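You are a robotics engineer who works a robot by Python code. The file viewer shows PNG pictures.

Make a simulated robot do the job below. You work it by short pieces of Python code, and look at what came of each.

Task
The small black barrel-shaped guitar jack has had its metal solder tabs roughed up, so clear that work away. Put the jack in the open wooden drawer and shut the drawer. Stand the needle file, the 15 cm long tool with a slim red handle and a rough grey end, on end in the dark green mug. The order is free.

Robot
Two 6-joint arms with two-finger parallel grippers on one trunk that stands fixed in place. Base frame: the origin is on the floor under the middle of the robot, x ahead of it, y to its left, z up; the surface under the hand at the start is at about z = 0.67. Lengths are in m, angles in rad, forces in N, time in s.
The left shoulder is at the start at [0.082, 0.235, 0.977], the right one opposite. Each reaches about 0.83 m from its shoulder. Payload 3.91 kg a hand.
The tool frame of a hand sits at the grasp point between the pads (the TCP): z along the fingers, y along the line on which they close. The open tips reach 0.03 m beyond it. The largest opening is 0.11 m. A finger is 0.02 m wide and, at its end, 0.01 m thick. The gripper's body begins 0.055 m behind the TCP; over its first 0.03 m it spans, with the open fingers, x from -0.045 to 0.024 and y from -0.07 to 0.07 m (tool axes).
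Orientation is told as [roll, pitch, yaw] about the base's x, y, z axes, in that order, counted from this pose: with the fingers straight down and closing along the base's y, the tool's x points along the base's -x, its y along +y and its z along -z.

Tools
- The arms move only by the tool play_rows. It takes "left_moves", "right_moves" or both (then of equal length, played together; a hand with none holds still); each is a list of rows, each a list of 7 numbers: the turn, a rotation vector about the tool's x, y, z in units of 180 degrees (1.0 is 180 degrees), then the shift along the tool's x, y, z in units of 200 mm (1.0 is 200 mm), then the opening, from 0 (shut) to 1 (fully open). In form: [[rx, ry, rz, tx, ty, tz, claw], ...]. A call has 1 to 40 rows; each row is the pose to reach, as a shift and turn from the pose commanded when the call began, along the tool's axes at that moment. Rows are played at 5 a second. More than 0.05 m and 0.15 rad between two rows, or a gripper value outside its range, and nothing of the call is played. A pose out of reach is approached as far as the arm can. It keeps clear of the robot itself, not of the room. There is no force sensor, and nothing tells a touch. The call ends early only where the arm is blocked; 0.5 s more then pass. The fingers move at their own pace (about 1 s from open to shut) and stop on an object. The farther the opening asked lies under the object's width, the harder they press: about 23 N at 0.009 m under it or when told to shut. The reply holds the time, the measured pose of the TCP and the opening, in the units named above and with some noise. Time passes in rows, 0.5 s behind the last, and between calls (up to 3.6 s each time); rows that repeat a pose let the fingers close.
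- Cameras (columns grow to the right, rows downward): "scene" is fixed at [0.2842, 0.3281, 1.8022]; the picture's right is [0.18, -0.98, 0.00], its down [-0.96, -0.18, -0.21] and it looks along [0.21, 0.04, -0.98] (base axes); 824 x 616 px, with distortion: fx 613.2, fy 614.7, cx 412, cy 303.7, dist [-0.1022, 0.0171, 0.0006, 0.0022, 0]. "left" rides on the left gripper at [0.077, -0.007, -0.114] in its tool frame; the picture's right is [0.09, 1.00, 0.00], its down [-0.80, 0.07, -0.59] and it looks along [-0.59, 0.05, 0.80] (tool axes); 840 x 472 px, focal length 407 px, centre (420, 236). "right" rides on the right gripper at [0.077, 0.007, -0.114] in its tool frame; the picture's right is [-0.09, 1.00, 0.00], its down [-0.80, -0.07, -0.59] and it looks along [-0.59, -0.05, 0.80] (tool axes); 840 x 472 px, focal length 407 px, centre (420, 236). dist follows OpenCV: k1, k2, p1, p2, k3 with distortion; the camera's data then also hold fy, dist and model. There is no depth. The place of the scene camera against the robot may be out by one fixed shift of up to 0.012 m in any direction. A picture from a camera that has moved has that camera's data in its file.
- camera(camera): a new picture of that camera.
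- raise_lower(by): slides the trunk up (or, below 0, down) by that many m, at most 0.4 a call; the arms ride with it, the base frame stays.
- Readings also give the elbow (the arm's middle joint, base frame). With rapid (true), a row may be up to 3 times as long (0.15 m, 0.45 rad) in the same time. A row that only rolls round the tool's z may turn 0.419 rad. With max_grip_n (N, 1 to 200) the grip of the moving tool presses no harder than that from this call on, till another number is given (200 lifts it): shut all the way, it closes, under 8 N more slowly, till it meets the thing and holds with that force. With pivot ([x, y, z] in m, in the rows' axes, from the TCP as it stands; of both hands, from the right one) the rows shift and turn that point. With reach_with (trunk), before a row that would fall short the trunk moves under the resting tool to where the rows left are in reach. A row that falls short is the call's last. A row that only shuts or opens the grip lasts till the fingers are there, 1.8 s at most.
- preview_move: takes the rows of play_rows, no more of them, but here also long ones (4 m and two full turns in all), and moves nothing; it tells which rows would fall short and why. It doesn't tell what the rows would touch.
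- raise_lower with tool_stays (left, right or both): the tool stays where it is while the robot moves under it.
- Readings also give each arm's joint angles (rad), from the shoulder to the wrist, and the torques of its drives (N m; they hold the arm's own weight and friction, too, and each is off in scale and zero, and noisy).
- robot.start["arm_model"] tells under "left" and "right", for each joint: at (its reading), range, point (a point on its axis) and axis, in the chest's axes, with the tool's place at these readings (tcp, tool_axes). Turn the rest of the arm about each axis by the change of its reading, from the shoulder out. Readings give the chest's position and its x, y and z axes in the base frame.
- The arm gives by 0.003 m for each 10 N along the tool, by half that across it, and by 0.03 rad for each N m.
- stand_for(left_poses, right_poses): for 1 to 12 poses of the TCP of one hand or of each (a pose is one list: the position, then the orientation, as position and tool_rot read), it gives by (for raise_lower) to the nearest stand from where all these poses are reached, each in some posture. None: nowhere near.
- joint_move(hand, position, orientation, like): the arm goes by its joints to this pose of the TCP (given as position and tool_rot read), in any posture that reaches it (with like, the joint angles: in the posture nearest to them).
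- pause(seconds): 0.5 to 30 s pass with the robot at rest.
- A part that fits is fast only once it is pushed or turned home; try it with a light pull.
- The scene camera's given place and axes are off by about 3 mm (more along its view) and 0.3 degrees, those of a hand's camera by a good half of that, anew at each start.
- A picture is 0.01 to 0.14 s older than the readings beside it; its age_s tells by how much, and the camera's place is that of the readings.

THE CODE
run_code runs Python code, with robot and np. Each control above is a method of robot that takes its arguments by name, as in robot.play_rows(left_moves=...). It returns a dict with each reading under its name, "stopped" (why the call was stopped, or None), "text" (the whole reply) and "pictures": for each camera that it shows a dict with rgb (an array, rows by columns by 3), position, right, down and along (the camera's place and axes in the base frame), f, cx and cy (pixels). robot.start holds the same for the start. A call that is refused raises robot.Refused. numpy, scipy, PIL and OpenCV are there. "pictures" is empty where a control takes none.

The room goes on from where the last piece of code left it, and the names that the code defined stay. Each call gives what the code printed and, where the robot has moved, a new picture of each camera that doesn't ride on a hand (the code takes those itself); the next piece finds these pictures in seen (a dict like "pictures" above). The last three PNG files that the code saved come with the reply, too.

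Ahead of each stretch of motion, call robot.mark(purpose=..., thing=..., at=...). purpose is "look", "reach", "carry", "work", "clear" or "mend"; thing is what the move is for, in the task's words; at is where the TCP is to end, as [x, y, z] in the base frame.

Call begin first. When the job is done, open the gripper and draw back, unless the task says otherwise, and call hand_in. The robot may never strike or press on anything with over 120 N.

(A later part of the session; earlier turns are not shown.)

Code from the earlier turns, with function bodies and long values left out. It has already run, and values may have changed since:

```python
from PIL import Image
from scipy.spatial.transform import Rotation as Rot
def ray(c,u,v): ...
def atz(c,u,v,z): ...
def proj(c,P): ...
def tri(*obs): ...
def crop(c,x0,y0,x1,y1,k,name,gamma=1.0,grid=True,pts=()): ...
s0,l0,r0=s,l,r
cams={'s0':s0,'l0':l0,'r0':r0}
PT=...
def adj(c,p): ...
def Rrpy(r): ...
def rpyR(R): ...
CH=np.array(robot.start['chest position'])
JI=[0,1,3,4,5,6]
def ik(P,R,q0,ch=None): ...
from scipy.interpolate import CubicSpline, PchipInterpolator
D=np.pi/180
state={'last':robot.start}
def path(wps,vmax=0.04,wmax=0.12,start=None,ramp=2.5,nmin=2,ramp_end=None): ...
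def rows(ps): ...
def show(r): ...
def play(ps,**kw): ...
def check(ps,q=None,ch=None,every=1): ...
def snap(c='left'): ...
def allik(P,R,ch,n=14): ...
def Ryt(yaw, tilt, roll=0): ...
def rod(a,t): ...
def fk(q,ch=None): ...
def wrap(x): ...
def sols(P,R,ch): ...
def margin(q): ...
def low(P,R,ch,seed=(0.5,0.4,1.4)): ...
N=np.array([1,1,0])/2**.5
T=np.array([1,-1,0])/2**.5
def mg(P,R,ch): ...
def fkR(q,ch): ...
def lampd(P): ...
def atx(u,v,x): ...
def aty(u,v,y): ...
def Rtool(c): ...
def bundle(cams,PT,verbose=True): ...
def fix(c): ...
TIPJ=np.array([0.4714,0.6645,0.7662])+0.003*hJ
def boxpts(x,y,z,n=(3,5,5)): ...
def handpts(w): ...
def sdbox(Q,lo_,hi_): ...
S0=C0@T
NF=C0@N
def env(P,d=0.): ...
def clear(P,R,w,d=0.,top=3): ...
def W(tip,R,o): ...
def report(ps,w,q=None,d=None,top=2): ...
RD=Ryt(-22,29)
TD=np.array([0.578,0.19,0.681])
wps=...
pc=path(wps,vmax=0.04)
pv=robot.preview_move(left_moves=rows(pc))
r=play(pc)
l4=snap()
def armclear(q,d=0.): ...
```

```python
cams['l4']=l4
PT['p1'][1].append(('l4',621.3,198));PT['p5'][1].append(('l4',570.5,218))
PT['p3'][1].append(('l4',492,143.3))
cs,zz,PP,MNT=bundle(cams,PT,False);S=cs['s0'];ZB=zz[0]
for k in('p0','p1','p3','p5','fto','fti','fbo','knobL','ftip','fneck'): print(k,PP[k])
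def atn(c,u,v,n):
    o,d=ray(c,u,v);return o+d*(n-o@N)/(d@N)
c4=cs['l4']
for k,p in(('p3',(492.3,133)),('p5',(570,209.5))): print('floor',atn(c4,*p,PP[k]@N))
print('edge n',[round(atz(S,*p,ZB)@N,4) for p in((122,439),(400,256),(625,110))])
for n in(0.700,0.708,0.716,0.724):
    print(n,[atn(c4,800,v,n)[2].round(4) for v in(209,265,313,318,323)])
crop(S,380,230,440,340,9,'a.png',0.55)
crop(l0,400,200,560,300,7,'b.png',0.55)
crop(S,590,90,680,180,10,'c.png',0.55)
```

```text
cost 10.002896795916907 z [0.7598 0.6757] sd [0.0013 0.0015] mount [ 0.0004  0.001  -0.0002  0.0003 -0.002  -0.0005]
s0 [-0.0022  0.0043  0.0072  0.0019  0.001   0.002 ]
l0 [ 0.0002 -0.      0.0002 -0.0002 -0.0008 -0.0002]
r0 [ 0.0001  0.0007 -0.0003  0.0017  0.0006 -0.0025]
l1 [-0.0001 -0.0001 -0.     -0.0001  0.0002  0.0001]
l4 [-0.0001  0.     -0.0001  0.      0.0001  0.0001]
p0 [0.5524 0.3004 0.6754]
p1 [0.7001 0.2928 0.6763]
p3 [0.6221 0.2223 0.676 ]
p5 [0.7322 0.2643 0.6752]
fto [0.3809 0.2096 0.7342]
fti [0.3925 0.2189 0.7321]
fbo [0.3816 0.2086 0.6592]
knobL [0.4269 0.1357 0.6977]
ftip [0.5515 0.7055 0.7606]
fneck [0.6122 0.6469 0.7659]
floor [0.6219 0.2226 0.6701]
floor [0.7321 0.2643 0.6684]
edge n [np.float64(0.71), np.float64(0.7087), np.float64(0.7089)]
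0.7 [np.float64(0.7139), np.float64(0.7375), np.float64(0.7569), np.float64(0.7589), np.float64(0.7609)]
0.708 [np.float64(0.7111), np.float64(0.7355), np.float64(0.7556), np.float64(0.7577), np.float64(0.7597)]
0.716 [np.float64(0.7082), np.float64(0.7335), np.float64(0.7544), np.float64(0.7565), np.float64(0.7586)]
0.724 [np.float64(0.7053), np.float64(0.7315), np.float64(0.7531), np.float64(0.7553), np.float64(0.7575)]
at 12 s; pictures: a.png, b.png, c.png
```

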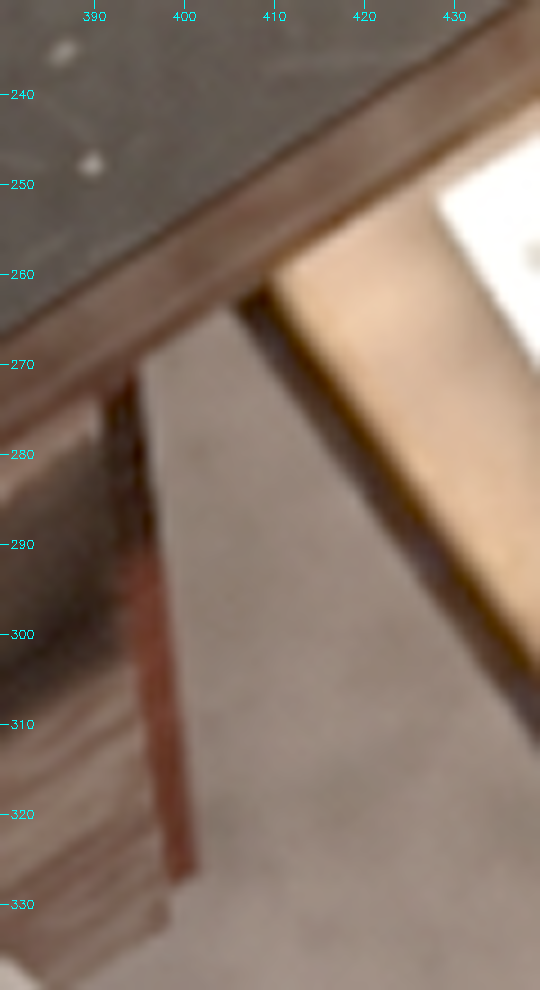

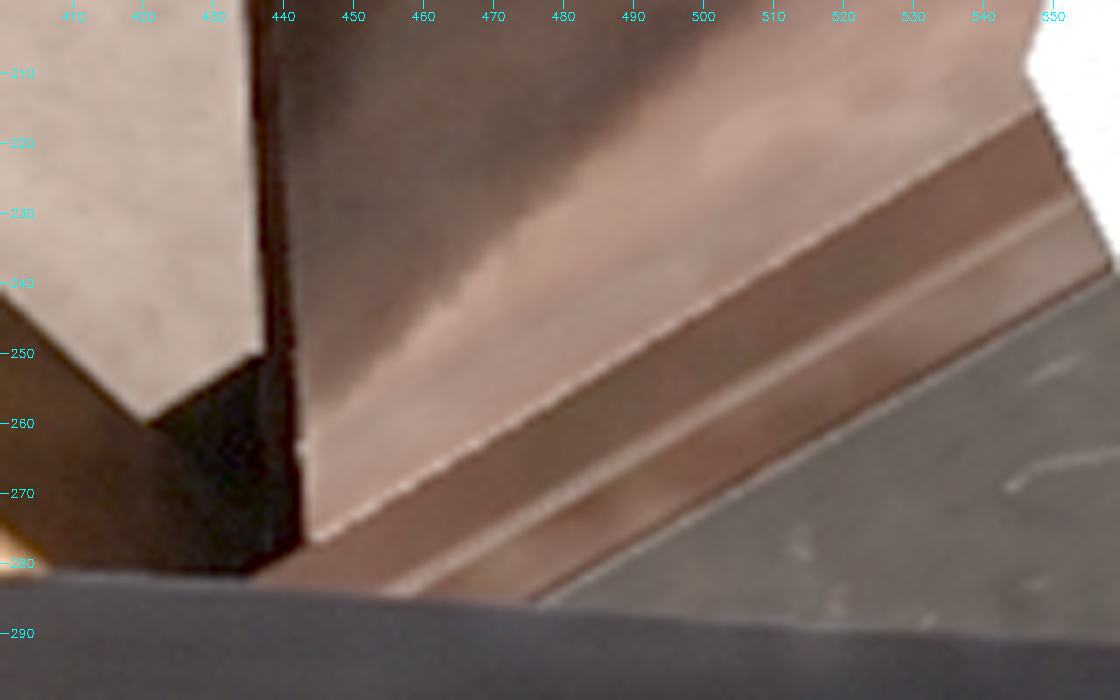

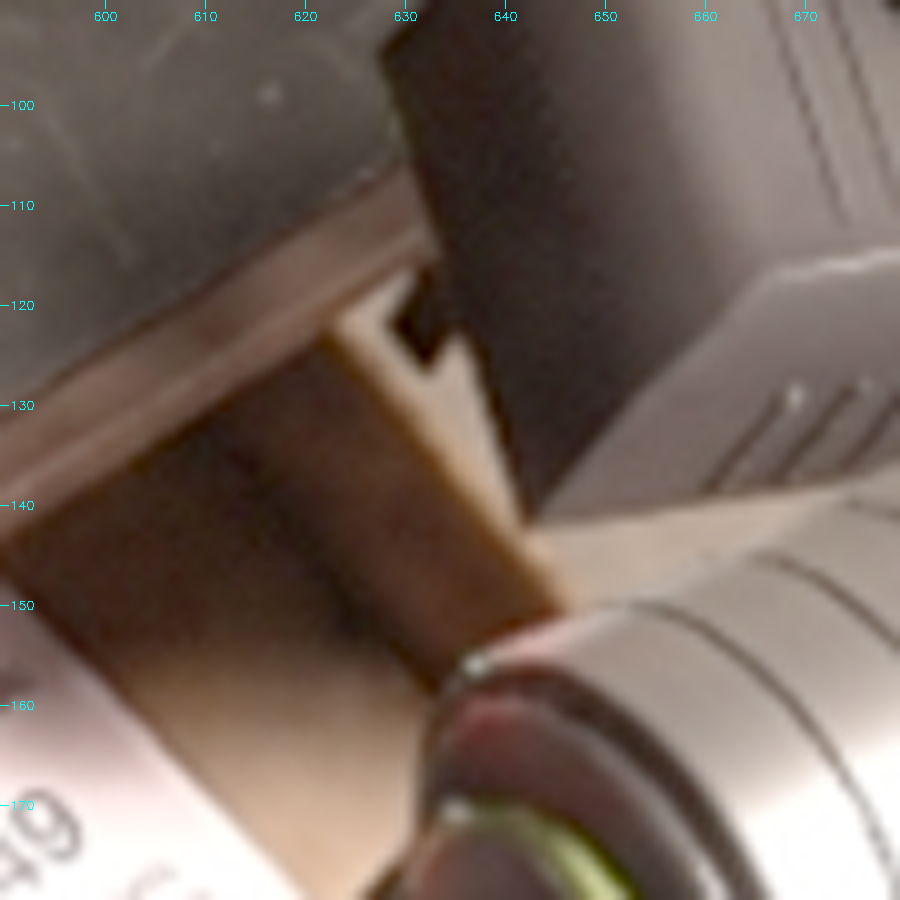

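```python
RD=Ryt(-21,28);TD=np.array([0.579,0.193,0.680])
PD=W(TD,RD,0)[0]
print(clear(PD,RD,0.034,top=4),mg(PD,RD,CH),armclear(low(PD,RD,CH)))
ps=path([(PD,RD,0)],vmax=0.011,ramp=2);print(len(ps))
robot.mark(purpose='carry',thing='guitar jack',at=[float(v) for v in PD])
r=play(ps)
l5=snap()
robot.mark(purpose='clear',thing='guitar jack',at=[float(v) for v in PD])
r=play([(PD,RD,0.33)])
l6=snap()
crop(l5,280,40,640,300,3,'a.png',0.8);crop(l6,280,40,640,300,3,'b.png',0.8)
```

```text
[(0.0033, 'tip-floor'), (0.0221, 'body-inner'), (0.0227, 'cam-side'), (0.0238, 'body-panel')]   0.12(J6) (0.0137, 'fore-panel')
6
t 13.3
stopped None
left_position [0.5658, 0.1982, 0.7065]
left_tool_rot [0.001, -0.494, -0.369]
left_opening 0.0167
left_joint angles [0.483, 0.141, 0.0, 1.918, 0.3, -1.887, -0.113]
left_joint torques [13.02, 2.51, -0.36, 4.03, 0.16, 0.49, 0.01]
left_elbow [0.2646, 0.2722, 0.681]
chest position [0.0036, 0.0018, 0.9768]
cmd [0.5659 0.198  0.7065] [ 0.     -0.4887 -0.3665] err [-0.0001  0.0002  0.    ]
t 14.1
stopped None
left_position [0.5658, 0.1978, 0.7064]
left_tool_rot [0.001, -0.488, -0.37]
left_opening 0.0365
left_joint angles [0.485, 0.136, 0.0, 1.916, 0.291, -1.89, -0.117]
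left_joint torques [13.03, 2.32, -0.36, 4.1, 0.09, 0.41, 0.02]
left_elbow [0.2688, 0.2688, 0.6833]
chest position [0.0036, 0.0018, 0.9768]
cmd [0.5659 0.198  0.7065] [ 0.     -0.4887 -0.3665] err [-0.0001 -0.0002 -0.0001]
at 14 s; pictures: scene, a.png, b.png
```

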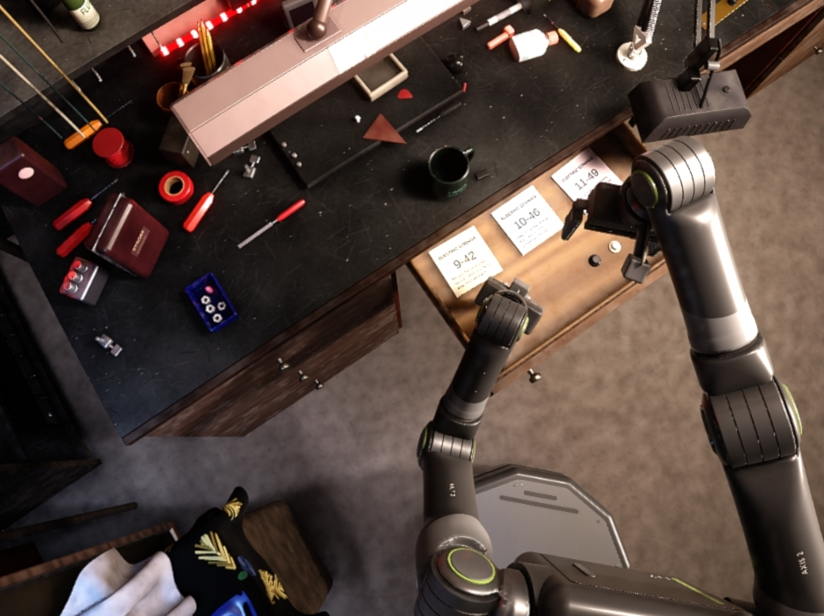

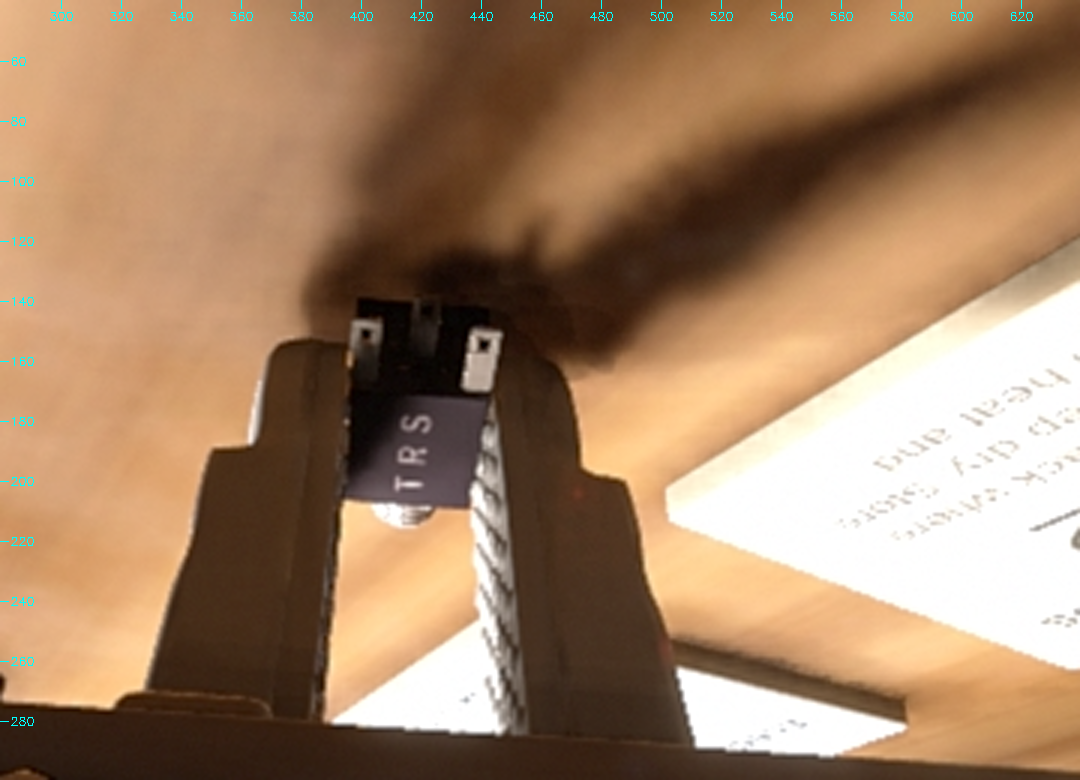

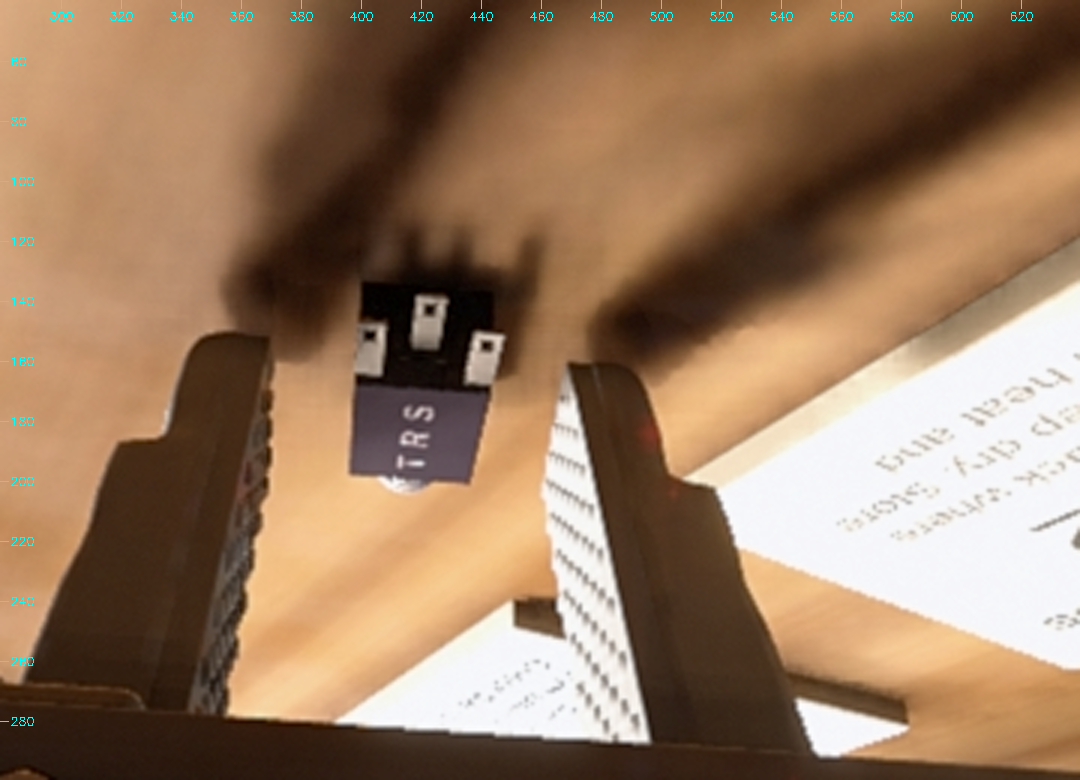

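```python
p=tri((S,398.3,327.7),(cs['l0'],431.5,93.5))[0];print('ped corner',p,p@N,p@T-S0)
print('ped edge at top',atz(cs['l0'],443,277,0.72)@N)
print('lip',atz(cs['l0'],500,258.5,ZB)@N,atz(cs['l0'],500,243.5,0.737)@N)
print('rail lower edge',[(n,atn(c4,800,209,n)[2].round(4),atn(cs['r0'],600,108.5,n)[2].round(4)) for n in(0.72,0.73,0.74,0.75)])
NE=0.697
def env(P,d=0.):
    Q=np.c_[P@T-S0,P@N,P[:,2]];nf=NF+d
    return {'bench':sdbox(Q,[-0.6,NE,0.736],[1.2,1.4,ZB]),'panel':sdbox(Q,[0,nf,0.659],[0.55,nf+0.018,0.734]),
     'knob':sdbox(Q,[0.072,nf-0.03,0.685],[0.097,nf,0.71]),'side':sdbox(Q,[0.005,nf+0.018,0.665],[0.015,nf+0.4,0.715]),
     'floor':sdbox(Q,[0.005,nf+0.018,0.66],[0.54,nf+0.4,0.670]),'ped':sdbox(Q,[-0.55,0.712,0],[-0.01,1.3,0.736]),
     'mug':np.maximum(np.hypot(P[:,0]-0.738,P[:,1]-0.358)-0.036,P[:,2]-0.845)}
def Rh(h,t,rho=0): return Ryt(h,t)@Rot.from_euler('z',rho*D).as_matrix()
HP=handpts(0.0)
def pushpose(s_,z,R,d,gap=0.):
    tip=(S0+s_)*T+(NF+d)*N+[0,0,z]
    F=tip+(np.vstack([HP['tip'],HP['fing']])-[0,0,0.03])@R.T
    F=F[F[:,2]<0.736]
    tip=tip-N*((F@N).max()-(NF+d)+gap)
    return tip-0.03*R[:,2]
def other(P,R,d):
    c=[x for x in clear(P,R,0,d,top=40) if x[1] not in('tip-panel','fing-panel')];return c[0]
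for d in (0,0.05,0.1):
  for s_ in (0.13,0.17,0.21):
    best=[]
    for h in (-50,-44,-38,-32,-26,-20,-10):
      for t in (40,48,56):
        R=Rh(h,t);P=pushpose(s_,0.716,R,d);q=low(P,R,CH)
        if q is None: continue
        o=other(P,R,d);a=armclear(q,d);best.append((round(min(margin(q)/8,o[0],a[0]),4),h,t,round(margin(q),2),o,a))
    for b in sorted(best)[::-1][:2]: print(d,s_,b)
```

```text
ped corner [0.5859 0.4344 0.0179] 0.7215196814752108 -0.014286829525852987
ped edge at top 0.7115256686165329
lip 0.6983046728498619 0.6997401002507998
rail lower edge [(0.72, np.float64(0.7067), np.float64(0.6774)), (0.73, np.float64(0.7031), np.float64(0.6596)), (0.74, np.float64(0.6995), np.float64(0.6419)), (0.75, np.float64(0.6959), np.float64(0.6242))]
0 0.13 (0.0166, -44, 48, np.float64(0.15), (0.0166, 'tip-knob'), (0.0689, 'fore-panel'))
0 0.13 (0.0162, -50, 48, np.float64(0.18), (0.0162, 'tip-knob'), (0.0647, 'fore-panel'))
0 0.17 (0.021, -38, 48, np.float64(0.18), (0.021, 'body-panel'), (0.0641, 'fore-panel'))
0 0.17 (np.float64(0.0102), -32, 48, np.float64(0.08), (0.021, 'body-panel'), (0.0793, 'fore-panel'))
0 0.21 (np.float64(0.0123), -38, 48, np.float64(0.1), (0.021, 'body-panel'), (0.0655, 'fore-panel'))
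0 0.21 (np.float64(0.0115), -44, 40, np.float64(0.09), (0.0177, 'cam-panel'), (0.057, 'fore-panel'))
0.05 0.13 (np.float64(0.0174), -50, 40, np.float64(0.14), (0.0187, 'tip-knob'), (0.0659, 'fore-panel'))
0.05 0.13 (0.0166, -44, 48, np.float64(0.27), (0.0166, 'tip-knob'), (0.0751, 'fore-panel'))
0.05 0.17 (0.021, -26, 48, np.float64(0.25), (0.021, 'body-panel'), (0.0862, 'fore-panel'))
0.05 0.17 (0.021, -32, 48, np.float64(0.3), (0.021, 'body-panel'), (0.0721, 'fore-panel'))
0.05 0.21 (np.float64(0.0222), -26, 40, np.float64(0.18), (0.0317, 'body-panel'), (0.0907, 'fore-panel'))
0.05 0.21 (np.float64(0.0221), -32, 40, np.float64(0.18), (0.0317, 'body-panel'), (0.0753, 'fore-panel'))
0.1 0.13 (0.0191, -44, 40, np.float64(0.25), (0.0191, 'tip-knob'), (0.0791, 'fore-panel'))
0.1 0.13 (0.0187, -50, 40, np.float64(0.26), (0.0187, 'tip-knob'), (0.0772, 'fore-panel'))
0.1 0.17 (np.float64(0.0269), -32, 40, np.float64(0.22), (0.0317, 'body-panel'), (0.0725, 'fore-panel'))
0.1 0.17 (0.0269, -38, 40, np.float64(0.23), (0.0269, 'cam-panel'), (0.0646, 'fore-panel'))
0.1 0.21 (np.float64(0.0309), -20, 40, np.float64(0.25), (0.0317, 'body-panel'), (0.0991, 'fore-panel'))
0.1 0.21 (np.float64(0.0309), -32, 40, np.float64(0.25), (0.0317, 'body-panel'), (0.0724, 'fore-panel'))
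at 14 s; pictures: none, as the robot has not moved
```

```python
def sn(s_,n,z): return (S0+s_)*T+n*N+np.array([0,0,z])
def report(ps,w=None,q=None,d=None,top=2,skip=()):
    q=np.array(state['last']['left_joint angles']) if q is None else q
    for i,(P,R,o) in enumerate(ps):
        q,e_=ik(P,R,q,CH);z=R[:,2];dd=0 if d is None else (d if np.isscalar(d) else d[i]);tp=P+.03*z
        c=[x for x in clear(P,R,w if w is not None else o*0.11,dd,top=40) if x[1] not in skip][:top]
        print(i,tp.round(3),'n%.3f h%.0f t%.0f o%.2f'%(tp@N,np.arctan2(z[1],z[0])/D,np.arccos(-z[2])/D,o),q[JI].round(2),'m%.2f e%.3f'%(margin(q),e_),'L%.2f'%lampd(fk(q)[2][5]),c,armclear(q,dd))
    return q
def pushat(d,gap=0.):
    f=np.clip(d/0.285,0,1)
    R=Rh(-38+63*f,49+9*f);return (pushpose(0.17,0.716-0.016*f,R,d,gap),R,0.)
wps=[W(sn(0.153,0.541,0.712),Rh(-23,33),0.33),W(sn(0.163,0.475,0.759),Rh(-33,46),0.05),W(sn(0.17,0.40,0.753),Rh(-40,52),0),pushat(0,0.014)]
pa=path(wps,vmax=0.028,wmax=0.1)
q=report(pa)
print(robot.preview_move(left_moves=rows(pa))['text'])
ds=np.linspace(0,0.305,12);report([pushat(d) for d in ds],q=q,d=ds,skip=('tip-panel','fing-panel'))
```

```text
0 [0.579 0.193 0.686] n0.546 h-21 t29 o0.33 [ 0.49  0.15  1.91  0.31 -1.88 -0.11] m0.12 e0.000 L0.42 [(0.0108, 'tip-floor'), (0.0258, 'body-panel')] (0.0162, 'fore-panel')
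1 [0.578 0.191 0.702] n0.544 h-22 t31 o0.33 [ 0.5   0.16  1.96  0.34 -1.89 -0.1 ] m0.12 e0.000 L0.42 [(0.0269, 'tip-floor'), (0.0339, 'body-panel')] (0.0239, 'fore-panel')
2 [0.573 0.183 0.724] n0.534 h-25 t36 o0.30 [ 0.49  0.18  2.03  0.4  -1.87 -0.09] m0.13 e0.000 L0.42 [(0.0425, 'cam-panel'), (0.0464, 'body-panel')] (0.0344, 'fore-panel')
3 [0.561 0.167 0.743] n0.515 h-28 t40 o0.20 [ 0.48  0.17  2.11  0.44 -1.86 -0.1 ] m0.14 e0.000 L0.43 [(0.0438, 'cam-panel'), (0.0538, 'fing-panel')] (0.0397, 'fore-panel')
4 [0.546 0.147 0.756] n0.490 h-31 t44 o0.09 [ 0.45  0.13  2.19  0.46 -1.85 -0.13] m0.15 e0.000 L0.44 [(0.0422, 'tip-panel'), (0.0445, 'cam-panel')] (0.0413, 'fore-panel')
5 [0.529 0.125 0.759] n0.463 h-34 t47 o0.04 [ 0.41  0.06  2.25  0.45 -1.84 -0.19] m0.17 e0.000 L0.46 [(0.0237, 'tip-panel'), (0.0376, 'fing-panel')] (0.0437, 'fore-panel')
6 [0.512 0.104 0.759] n0.436 h-37 t50 o0.02 [ 0.36 -0.03  2.3   0.42 -1.84 -0.27] m0.17 e0.000 L0.48 [(0.017, 'tip-panel'), (0.0306, 'cam-panel')] (0.0516, 'fore-panel')
7 [0.494 0.083 0.756] n0.408 h-40 t52 o0.00 [ 0.3  -0.14  2.34  0.37 -1.84 -0.37] m0.17 e0.000 L0.51 [(0.0139, 'tip-panel'), (0.0273, 'cam-panel')] (0.0661, 'fore-panel')
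8 [0.485 0.072 0.738] n0.394 h-39 t51 o0.00 [ 0.23 -0.24  2.34  0.28 -1.82 -0.49] m0.16 e0.000 L0.53 [(0.0147, 'tip-panel'), (0.0184, 'fing-panel')] (0.0769, 'fore-panel')
9 [0.484 0.071 0.721] n0.393 h-38 t50 o0.00 [ 0.19 -0.28  2.32  0.23 -1.79 -0.54] m0.12 e0.000 L0.54 [(0.0146, 'fing-panel'), (0.0151, 'tip-panel')] (0.077, 'fore-panel')
10 [0.484 0.072 0.716] n0.393 h-38 t49 o0.00 [ 0.18 -0.3   2.31  0.21 -1.78 -0.55] m0.11 e0.000 L0.54 [(0.014, 'fing-panel'), (0.0151, 'tip-panel')] (0.0765, 'fore-panel')
left hand would fall short: row 9, 10, 11 (row 9: the arm would meet the robot's body; short by 0.013 m and 0.0 rad; the last pose is in reach with the trunk moved by 0.25 m; with reach_with the robot looks for a place from which the rows are in reach)
0 [0.494 0.081 0.716] n0.407 h-38 t49 o0.00 [ 0.21 -0.21  2.29  0.27 -1.77 -0.49] m0.19 e0.000 L0.53 [(0.0197, 'body-panel'), (0.0217, 'cam-panel')] (0.0638, 'fore-panel')
1 [0.514 0.101 0.714] n0.435 h-32 t50 o0.00 [ 0.22 -0.16  2.26  0.25 -1.69 -0.4 ] m0.24 e0.000 L0.52 [(0.0169, 'body-panel'), (0.0365, 'cam-panel')] (0.0733, 'fore-panel')
2 [0.533 0.121 0.713] n0.462 h-26 t51 o0.00 [ 0.23 -0.13  2.23  0.2  -1.62 -0.32] m0.28 e0.000 L0.51 [(0.0141, 'body-panel'), (0.0373, 'fing-knob')] (0.0843, 'fore-panel')
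3 [0.552 0.14  0.711] n0.490 h-20 t52 o0.00 [ 0.24 -0.1   2.19  0.15 -1.55 -0.23] m0.31 e0.000 L0.51 [(0.0113, 'body-panel'), (0.0353, 'body-knob')] (0.0956, 'fore-panel')
4 [0.572 0.16  0.71 ] n0.517 h-13 t53 o0.00 [ 0.26 -0.07  2.14  0.09 -1.49 -0.15] m0.33 e0.000 L0.50 [(0.0085, 'body-panel'), (0.0325, 'body-knob')] (0.1072, 'fore-panel')
5 [0.592 0.18  0.708] n0.545 h-7 t53 o0.00 [ 0.29 -0.05  2.09  0.02 -1.44 -0.06] m0.35 e0.000 L0.49 [(0.0081, 'body-panel'), (0.0297, 'body-knob')] (0.1183, 'fore-panel')
6 [0.611 0.199 0.707] n0.573 h-1 t54 o0.00 [ 0.32 -0.03  2.03 -0.06 -1.38  0.04] m0.38 e0.000 L0.49 [(0.0177, 'body-panel'), (0.0268, 'body-knob')] (0.1255, 'fore-knob')
7 [0.631 0.219 0.705] n0.601 h5 t55 o0.00 [ 0.35 -0.01  1.95 -0.14 -1.34  0.14] m0.39 e0.000 L0.48 [(0.0253, 'body-knob'), (0.0256, 'body-panel')] (0.1301, 'fore-knob')
8 [0.651 0.239 0.704] n0.630 h11 t56 o0.00 [ 0.39  0.01  1.87 -0.22 -1.3   0.25] m0.41 e0.000 L0.47 [(0.0245, 'body-knob'), (0.0341, 'body-panel')] (0.1354, 'fore-knob')
9 [0.671 0.259 0.702] n0.658 h17 t57 o0.00 [ 0.44  0.03  1.78 -0.31 -1.27  0.36] m0.43 e0.000 L0.45 [(0.028, 'body-knob'), (0.0364, 'tip-floor')] (0.141, 'fore-knob')
10 [0.691 0.279 0.7  ] n0.686 h23 t58 o0.00 [ 0.49  0.05  1.67 -0.39 -1.25  0.48] m0.45 e0.000 L0.44 [(0.0237, 'tip-bench'), (0.0257, 'fing-bench')] (0.1457, 'fore-knob')
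11 [0.711 0.299 0.7  ] n0.714 h25 t58 o0.00 [ 0.54  0.1   1.58 -0.38 -1.22  0.53] m0.51 e0.000 L0.42 [(0.0081, 'fing-bench'), (0.0132, 'tip-bench')] (0.1279, 'fore-bench')
at 14 s; pictures: scene
```

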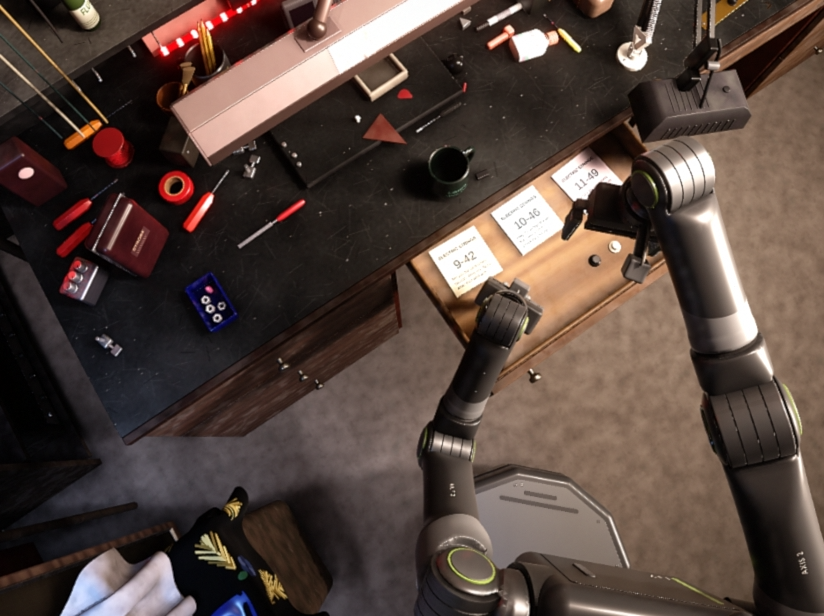

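```python
cand=[]
for s_ in (0.035,0.05,0.125,0.14,0.155):
  for h in (-58,-52,-46,-42):
    for t in (46,52,58,64):
        R=Rh(h,t);P=pushpose(s_,0.716,R,0,0.01);q=low(P,R,CH)
        if q is None or margin(q)<0.06: continue
        P0=pushpose(s_,0.716,R,0,0);o=other(P0,R,0);a=armclear(low(P0,R,CH))
        if o[0]<0.005: continue
        tx=robot.preview_move(left_moves=rows([W(sn(0.155,0.5,0.755),Rh(-30,45),0),(P,R,0)]))['text']
        print(s_,h,t,q[JI].round(2),'m%.2f'%margin(q),o,a,tx[:110])
```

```text
0.035 -58 58 [-0.13  0.58  2.44  1.17 -1.25 -0.45] m0.07 (0.024, 'fing-side') (0.1368, 'fore-panel') every row is in reach
0.035 -58 64 [-0.2   0.58  2.41  1.25 -1.1  -0.56] m0.11 (0.0254, 'fing-side') (0.1361, 'fore-panel') every row is in reach
0.035 -52 64 [-0.23  0.54  2.45  1.12 -1.08 -0.47] m0.07 (0.0226, 'fing-side') (0.1393, 'fore-panel') every row is in reach
0.05 -58 52 [-0.    0.47  2.44  1.07 -1.49 -0.37] m0.07 (0.0197, 'tip-knob') (0.1272, 'fore-panel') every row is in reach
0.05 -58 58 [-0.08  0.5   2.42  1.13 -1.32 -0.45] m0.09 (0.0207, 'tip-knob') (0.1246, 'fore-panel') every row is in reach
0.05 -58 64 [-0.15  0.5   2.39  1.2  -1.18 -0.56] m0.12 (0.0209, 'tip-knob') (0.1228, 'fore-panel') every row is in reach
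0.05 -52 64 [-0.18  0.46  2.43  1.08 -1.16 -0.48] m0.08 (0.0217, 'tip-knob') (0.126, 'fore-panel') every row is in reach
0.125 -58 46 [ 0.23  0.09  2.31  0.76 -1.87 -0.46] m0.14 (0.0127, 'tip-knob') (0.0625, 'fore-panel') every row is in reach
0.125 -58 52 [ 0.17  0.13  2.31  0.84 -1.72 -0.49] m0.20 (0.0111, 'tip-knob') (0.0679, 'fore-panel') every row is in reach
0.125 -58 58 [ 0.1   0.16  2.31  0.91 -1.57 -0.53] m0.21 (0.0067, 'body-panel') (0.0685, 'fore-panel') every row is in reach
0.125 -52 46 [ 0.21  0.03  2.35  0.64 -1.88 -0.43] m0.13 (0.0132, 'tip-knob') (0.0651, 'fore-panel') every row is in reach
0.125 -52 52 [ 0.14  0.07  2.35  0.72 -1.72 -0.45] m0.16 (0.0114, 'tip-knob') (0.0702, 'fore-panel') every row is in reach
0.125 -52 58 [ 0.07  0.1   2.34  0.8  -1.56 -0.49] m0.17 (0.0067, 'body-panel') (0.0707, 'fore-panel') every row is in reach
0.125 -46 46 [ 0.19 -0.03  2.38  0.52 -1.88 -0.42] m0.13 (0.0138, 'tip-knob') (0.0687, 'fore-panel') every row is in reach
0.125 -46 52 [ 0.12  0.01  2.39  0.6  -1.72 -0.43] m0.13 (0.0119, 'tip-knob') (0.073, 'fore-panel') every row is in reach
0.125 -46 58 [ 0.04  0.04  2.38  0.68 -1.56 -0.47] m0.13 (0.0067, 'body-panel') (0.073, 'fore-panel') every row is in reach
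0.125 -42 46 [ 0.18 -0.09  2.4   0.42 -1.88 -0.42] m0.12 (0.0136, 'tip-knob') (0.0721, 'fore-panel') every row is in reach
0.125 -42 52 [ 0.1  -0.05  2.41  0.51 -1.73 -0.43] m0.11 (0.0117, 'tip-knob') (0.0758, 'fore-panel') every row is in reach
0.125 -42 58 [ 0.02 -0.02  2.4   0.59 -1.56 -0.47] m0.11 (0.0067, 'body-panel') (0.0752, 'fore-panel') every row is in reach
0.14 -58 46 [ 0.26  0.04  2.28  0.71 -1.88 -0.49] m0.12 (0.0166, 'cam-panel') (0.0508, 'fore-panel') every row is in reach
0.14 -58 52 [ 0.19  0.08  2.28  0.79 -1.74 -0.51] m0.23 (0.0093, 'cam-panel') (0.0558, 'fore-panel') every row is in reach
0.14 -52 46 [ 0.24 -0.02  2.31  0.59 -1.88 -0.47] m0.12 (0.0176, 'cam-panel') (0.0548, 'fore-panel') every row is in reach
0.14 -52 52 [ 0.17  0.02  2.32  0.67 -1.73 -0.48] m0.19 (0.0123, 'cam-panel') (0.0589, 'fore-panel') every row is in reach
0.14 -46 46 [ 0.21 -0.08  2.34  0.47 -1.88 -0.46] m0.12 (0.019, 'cam-panel') (0.06, 'fore-panel') every row is in reach
0.14 -46 52 [ 0.14 -0.05  2.35  0.55 -1.73 -0.47] m0.16 (0.0145, 'cam-panel') (0.0631, 'fore-panel') every row is in reach
0.14 -42 46 [ 0.2  -0.14  2.36  0.37 -1.88 -0.46] m0.13 (0.0222, 'cam-panel') (0.0647, 'fore-panel') every row is in reach
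0.14 -42 52 [ 0.12 -0.11  2.37  0.46 -1.73 -0.47] m0.14 (0.0154, 'body-panel') (0.0669, 'fore-panel') every row is in reach
0.14 -42 58 [ 0.05 -0.08  2.37  0.54 -1.57 -0.5 ] m0.15 (0.0067, 'body-panel') (0.0657, 'fore-panel') every row is in reach
0.155 -58 46 [ 0.28 -0.01  2.24  0.66 -1.89 -0.52] m0.12 (0.0095, 'cam-panel') (0.0407, 'fore-panel') every row is in reach
0.155 -52 46 [ 0.26 -0.07  2.27  0.54 -1.89 -0.5 ] m0.12 (0.0099, 'cam-panel') (0.0463, 'fore-panel') every row is in reach
0.155 -46 46 [ 0.24 -0.13  2.3   0.42 -1.88 -0.49] m0.13 (0.0122, 'cam-panel') (0.0533, 'fore-panel') every row is in reach
0.155 -42 46 [ 0.22 -0.18  2.32  0.32 -1.87 -0.49] m0.13 (0.0174, 'cam-panel') (0.0595, 'fore-panel') every row is in reach
0.155 -42 52 [ 0.15 -0.15  2.33  0.41 -1.73 -0.5 ] m0.18 (0.0114, 'cam-panel') (0.0598, 'fore-panel') every row is in reach
0.155 -42 58 [ 0.08 -0.13  2.33  0.5  -1.58 -0.53] m0.18 (0.0067, 'body-panel') (0.0574, 'fore-panel') every row is in reach
at 14 s; pictures: scene
```

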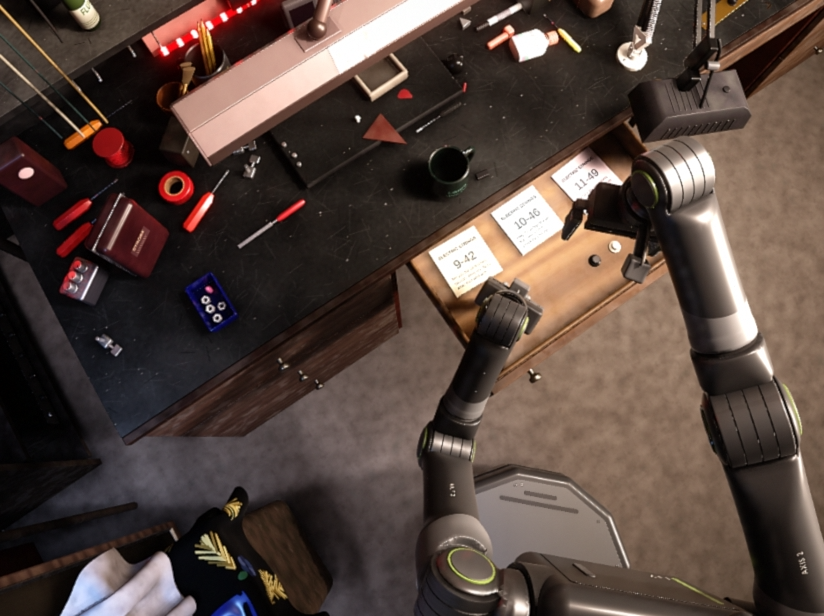

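```python
_d=[0,0.06,0.13,0.2,0.28,0.33]
_h=PchipInterpolator(_d,[-42,-31,-13,7,27,27]);_t=PchipInterpolator(_d,[48,46,46,51,61,61]);_z=PchipInterpolator(_d,[.717,.717,.717,.711,.70,.70])
def pushat(d,gap=0.):
    R=Rh(float(_h(d)),float(_t(d)));return (pushpose(0.14,float(_z(d)),R,d,gap),R,0.)
wps=[W(sn(0.151,0.541,0.712),Rh(-23,33),0.33),W(sn(0.147,0.475,0.759),Rh(-33,47),0.05),W(sn(0.142,0.402,0.755),Rh(-43,52),0),pushat(0,0.011)]
pa=path(wps,vmax=0.028,wmax=0.1)
q=report(pa)
print(robot.preview_move(left_moves=rows(pa))['text'])
ds=np.linspace(0,0.305,14);pb=[pushat(d) for d in ds];report(pb,q=q,d=ds,skip=('tip-panel','fing-panel'))
print(robot.preview_move(left_moves=rows(pa+pb))['text'])
```

```text
0 [0.579 0.193 0.686] n0.546 h-21 t29 o0.33 [ 0.49  0.15  1.92  0.31 -1.88 -0.11] m0.12 e0.000 L0.42 [(0.0108, 'tip-floor'), (0.0257, 'body-panel')] (0.0163, 'fore-panel')
1 [0.577 0.191 0.702] n0.544 h-22 t31 o0.33 [ 0.5   0.17  1.96  0.35 -1.89 -0.1 ] m0.12 e0.000 L0.42 [(0.0268, 'tip-floor'), (0.0338, 'body-panel')] (0.0246, 'fore-panel')
2 [0.57  0.186 0.724] n0.535 h-24 t36 o0.31 [ 0.48  0.19  2.04  0.41 -1.87 -0.08] m0.14 e0.000 L0.42 [(0.042, 'cam-panel'), (0.0459, 'body-panel')] (0.0373, 'fore-panel')
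3 [0.557 0.174 0.742] n0.517 h-27 t40 o0.21 [ 0.46  0.19  2.13  0.46 -1.85 -0.08] m0.15 e0.000 L0.43 [(0.042, 'cam-panel'), (0.0544, 'fing-panel')] (0.0468, 'fore-panel')
4 [0.539 0.158 0.755] n0.493 h-31 t45 o0.10 [ 0.42  0.18  2.22  0.5  -1.83 -0.1 ] m0.17 e0.000 L0.44 [(0.0425, 'cam-panel'), (0.044, 'tip-panel')] (0.0535, 'fore-panel')
5 [0.519 0.14  0.759] n0.466 h-34 t48 o0.04 [ 0.38  0.14  2.29  0.52 -1.82 -0.14] m0.19 e0.000 L0.46 [(0.0254, 'tip-panel'), (0.0379, 'fing-panel')] (0.0586, 'fore-panel')
6 [0.498 0.122 0.759] n0.438 h-39 t50 o0.02 [ 0.33  0.08  2.35  0.55 -1.82 -0.21] m0.17 e0.000 L0.48 [(0.0173, 'tip-panel'), (0.0353, 'fing-panel')] (0.0641, 'fore-panel')
7 [0.477 0.103 0.757] n0.410 h-42 t52 o0.00 [ 0.28  0.02  2.39  0.55 -1.83 -0.29] m0.12 e0.000 L0.50 [(0.0151, 'tip-panel'), (0.0324, 'fing-panel')] (0.0716, 'fore-panel')
8 [0.465 0.094 0.739] n0.396 h-43 t51 o0.00 [ 0.22 -0.08  2.4   0.47 -1.84 -0.39] m0.12 e0.000 L0.51 [(0.0129, 'tip-panel'), (0.0176, 'fing-panel')] (0.0756, 'fore-panel')
9 [0.464 0.094 0.722] n0.394 h-42 t49 o0.00 [ 0.18 -0.12  2.38  0.42 -1.84 -0.45] m0.14 e0.000 L0.52 [(0.0112, 'fing-panel'), (0.014, 'tip-panel')] (0.0737, 'fore-panel')
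10 [0.463 0.094 0.717] n0.394 h-42 t48 o0.00 [ 0.17 -0.13  2.37  0.4  -1.84 -0.46] m0.14 e0.000 L0.53 [(0.0111, 'fing-panel'), (0.0141, 'tip-panel')] (0.0727, 'fore-panel')
every row is in reach
0 [0.471 0.102 0.717] n0.405 h-42 t48 o0.00 [ 0.19 -0.07  2.35  0.45 -1.82 -0.42] m0.17 e0.000 L0.52 [(0.0203, 'cam-panel'), (0.022, 'body-panel')] (0.066, 'fore-panel')
1 [0.489 0.12  0.717] n0.431 h-38 t47 o0.00 [ 0.23 -0.    2.31  0.45 -1.79 -0.34] m0.20 e0.000 L0.50 [(0.0236, 'body-panel'), (0.0237, 'fing-knob')] (0.0703, 'fore-panel')
2 [0.506 0.136 0.717] n0.454 h-34 t46 o0.00 [ 0.26  0.04  2.28  0.42 -1.77 -0.27] m0.23 e0.000 L0.49 [(0.0236, 'fing-knob'), (0.024, 'tip-knob')] (0.077, 'fore-panel')
3 [0.522 0.153 0.717] n0.477 h-29 t46 o0.00 [ 0.28  0.07  2.25  0.38 -1.74 -0.2 ] m0.26 e0.000 L0.48 [(0.0234, 'fing-knob'), (0.0239, 'tip-knob')] (0.0853, 'fore-panel')
4 [0.539 0.169 0.717] n0.500 h-23 t46 o0.00 [ 0.3   0.09  2.22  0.32 -1.71 -0.13] m0.30 e0.000 L0.48 [(0.0231, 'fing-knob'), (0.0239, 'tip-knob')] (0.095, 'fore-panel')
5 [0.555 0.185 0.717] n0.523 h-16 t46 o0.00 [ 0.32  0.1   2.18  0.25 -1.68 -0.06] m0.32 e0.000 L0.47 [(0.0231, 'fing-knob'), (0.024, 'tip-knob')] (0.1058, 'fore-panel')
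6 [0.572 0.202 0.717] n0.547 h-10 t46 o0.00 [ 0.34  0.1   2.14  0.17 -1.66  0.01] m0.35 e0.000 L0.46 [(0.023, 'fing-knob'), (0.0242, 'tip-knob')] (0.1171, 'fore-panel')
7 [0.588 0.219 0.715] n0.570 h-3 t48 o0.00 [ 0.35  0.09  2.1   0.07 -1.6   0.08] m0.40 e0.000 L0.46 [(0.0213, 'fing-knob'), (0.0233, 'tip-knob')] (0.1289, 'fore-panel')
8 [0.605 0.235 0.712] n0.594 h4 t50 o0.00 [ 0.36  0.08  2.04 -0.03 -1.53  0.15] m0.47 e0.000 L0.46 [(0.0193, 'fing-knob'), (0.022, 'tip-knob')] (0.1404, 'fore-panel')
9 [0.622 0.252 0.71 ] n0.618 h10 t52 o0.00 [ 0.37  0.07  1.98 -0.14 -1.45  0.23] m0.47 e0.000 L0.46 [(0.0181, 'fing-knob'), (0.0216, 'tip-knob')] (0.1445, 'fore-knob')
10 [0.639 0.27  0.705] n0.643 h18 t56 o0.00 [ 0.38  0.04  1.9  -0.3  -1.35  0.34] m0.44 e0.000 L0.46 [(0.0171, 'fing-knob'), (0.0224, 'tip-knob')] (0.1452, 'fore-knob')
11 [0.657 0.287 0.702] n0.668 h24 t60 o0.00 [ 0.4   0.03  1.8  -0.43 -1.26  0.46] m0.43 e0.000 L0.46 [(0.0191, 'fing-knob'), (0.0247, 'tip-knob')] (0.1466, 'fore-knob')
12 [0.674 0.304 0.7  ] n0.692 h27 t61 o0.00 [ 0.43  0.07  1.73 -0.46 -1.22  0.53] m0.47 e0.000 L0.45 [(0.0204, 'fing-knob'), (0.0226, 'tip-bench')] (0.1473, 'fore-knob')
13 [0.69  0.321 0.7  ] n0.715 h27 t61 o0.00 [ 0.46  0.12  1.66 -0.41 -1.19  0.56] m0.53 e0.000 L0.43 [(0.0103, 'fing-bench'), (0.0142, 'tip-bench')] (0.1315, 'fore-bench')
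every row is in reach
at 14 s; pictures: scene
```

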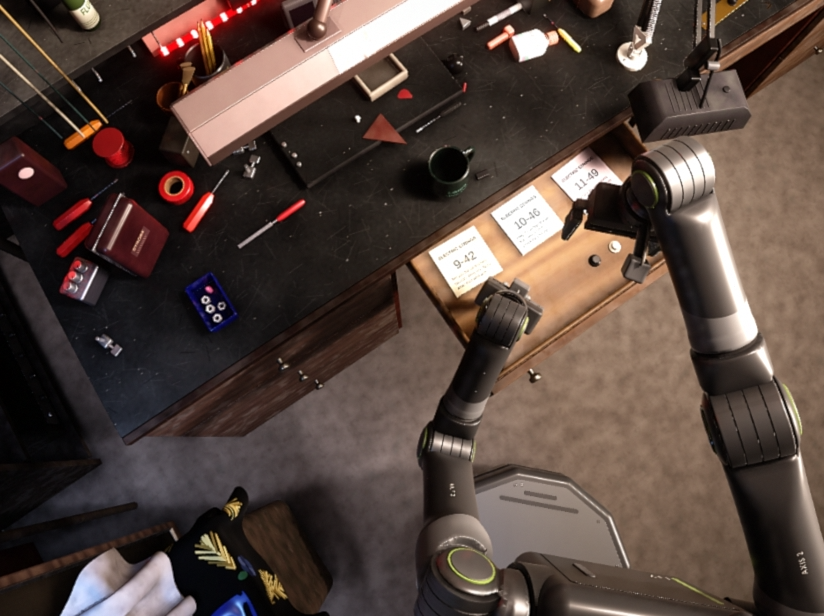

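```python
print([round(atz(S,*p,0.7342)@N,4) for p in((493,393.3),(560,346.5),(667,272))])
robot.mark(purpose='reach',thing='wooden drawer',at=[float(v) for v in pa[-1][0]])
r=play(pa)
l7=snap();Image.fromarray(l7['rgb']).save('a.png')
s1=snap('scene');crop(s1,400,200,640,440,4,'b.png',0.7)
```

```text
[np.float64(0.418), np.float64(0.4173), np.float64(0.4143)]
t 16.6
stopped None
left_position [0.4455, 0.1084, 0.7376]
left_tool_rot [-0.002, -0.84, -0.732]
left_opening 0.0
left_joint angles [0.175, -0.143, 0.0, 2.382, 0.389, -1.852, -0.468]
left_joint torques [8.33, -2.49, -0.39, 3.52, 0.26, 0.53, -0.01]
left_elbow [0.1611, 0.1821, 0.6374]
chest position [0.0032, 0.0011, 0.9768]
cmd [0.4469 0.1087 0.7371] [ 0.     -0.8378 -0.733 ] err [-0.0014 -0.0003  0.0005]
at 17 s; pictures: scene, a.png, b.png
```

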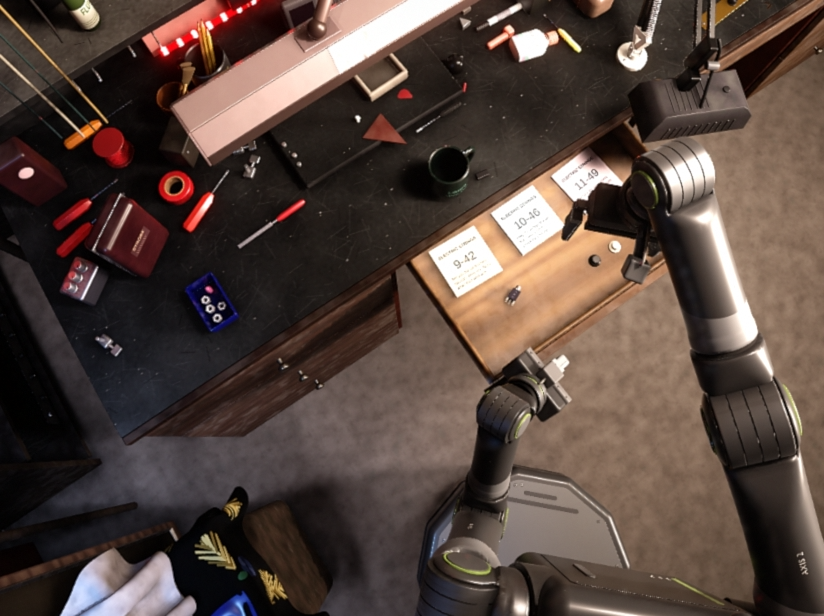

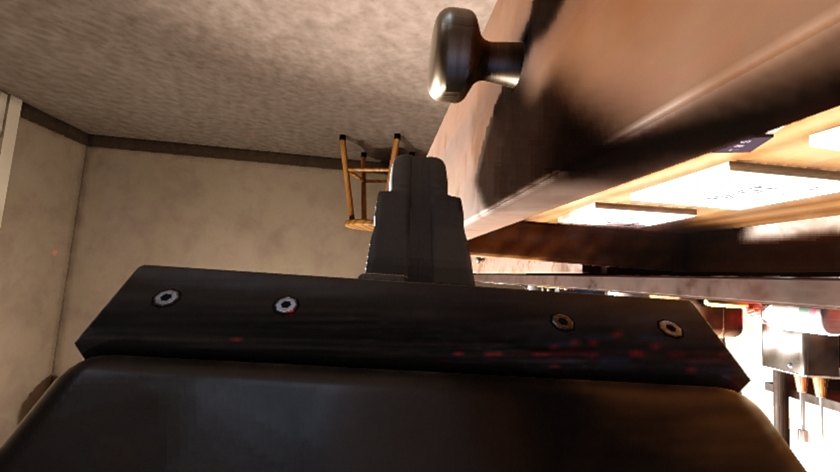

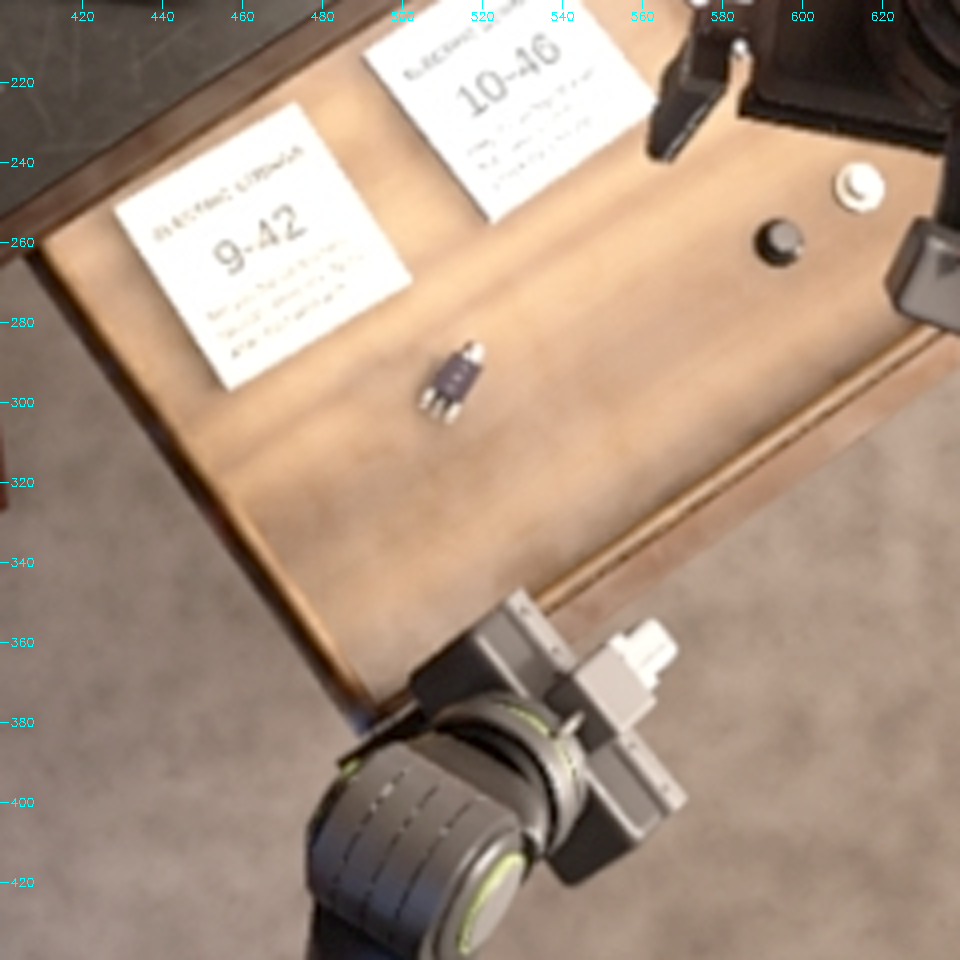

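```python
n=24;tt=np.linspace(0,n,n*50+1);v=np.minimum(1,np.minimum(tt/5,(n-tt)/5));c=np.cumsum(v);c=(c-c[0])/(c[-1]-c[0])
ds=-0.011+(0.275+0.011)*c[50::50]
pb=[pushat(max(d,0),max(-d,0)) for d in ds]
print(np.array(rows(pb))[[0,1,2,-1]])
robot.mark(purpose='work',thing='wooden drawer',at=[float(v) for v in pushat(0.298)[0]])
r=play(pb)
l8=snap();Image.fromarray(l8['rgb']).save('a.png')
s2=snap('scene');crop(s2,380,80,680,320,4,'b.png',0.6)
```

```text
[[-0.      0.     -0.     -0.0003  0.0077  0.0003  0.    ]
 [-0.      0.     -0.     -0.0011  0.0304  0.0012  0.    ]
 [-0.0016  0.0007 -0.0015 -0.0028  0.0681  0.0027  0.    ]
 [-0.3118 -0.0629 -0.2228 -0.0107  1.3306  0.1792  0.    ]]
t 21.8
stopped None
left_position [0.6456, 0.2869, 0.7148]
left_tool_rot [0.003, -1.06, 0.467]
left_opening 0.0
left_joint angles [0.417, 0.045, 0.0, 1.759, -0.469, -1.232, 0.515]
left_joint torques [12.59, 2.42, -0.31, 5.19, -0.44, 0.79, 0.02]
left_elbow [0.2455, 0.2424, 0.6671]
chest position [0.0036, 0.0012, 0.9767]
cmd [0.6458 0.2877 0.7147] [ 0.     -1.0632  0.4687] err [-0.0002 -0.0008  0.0001]
at 22 s; pictures: scene, a.png, b.png
```

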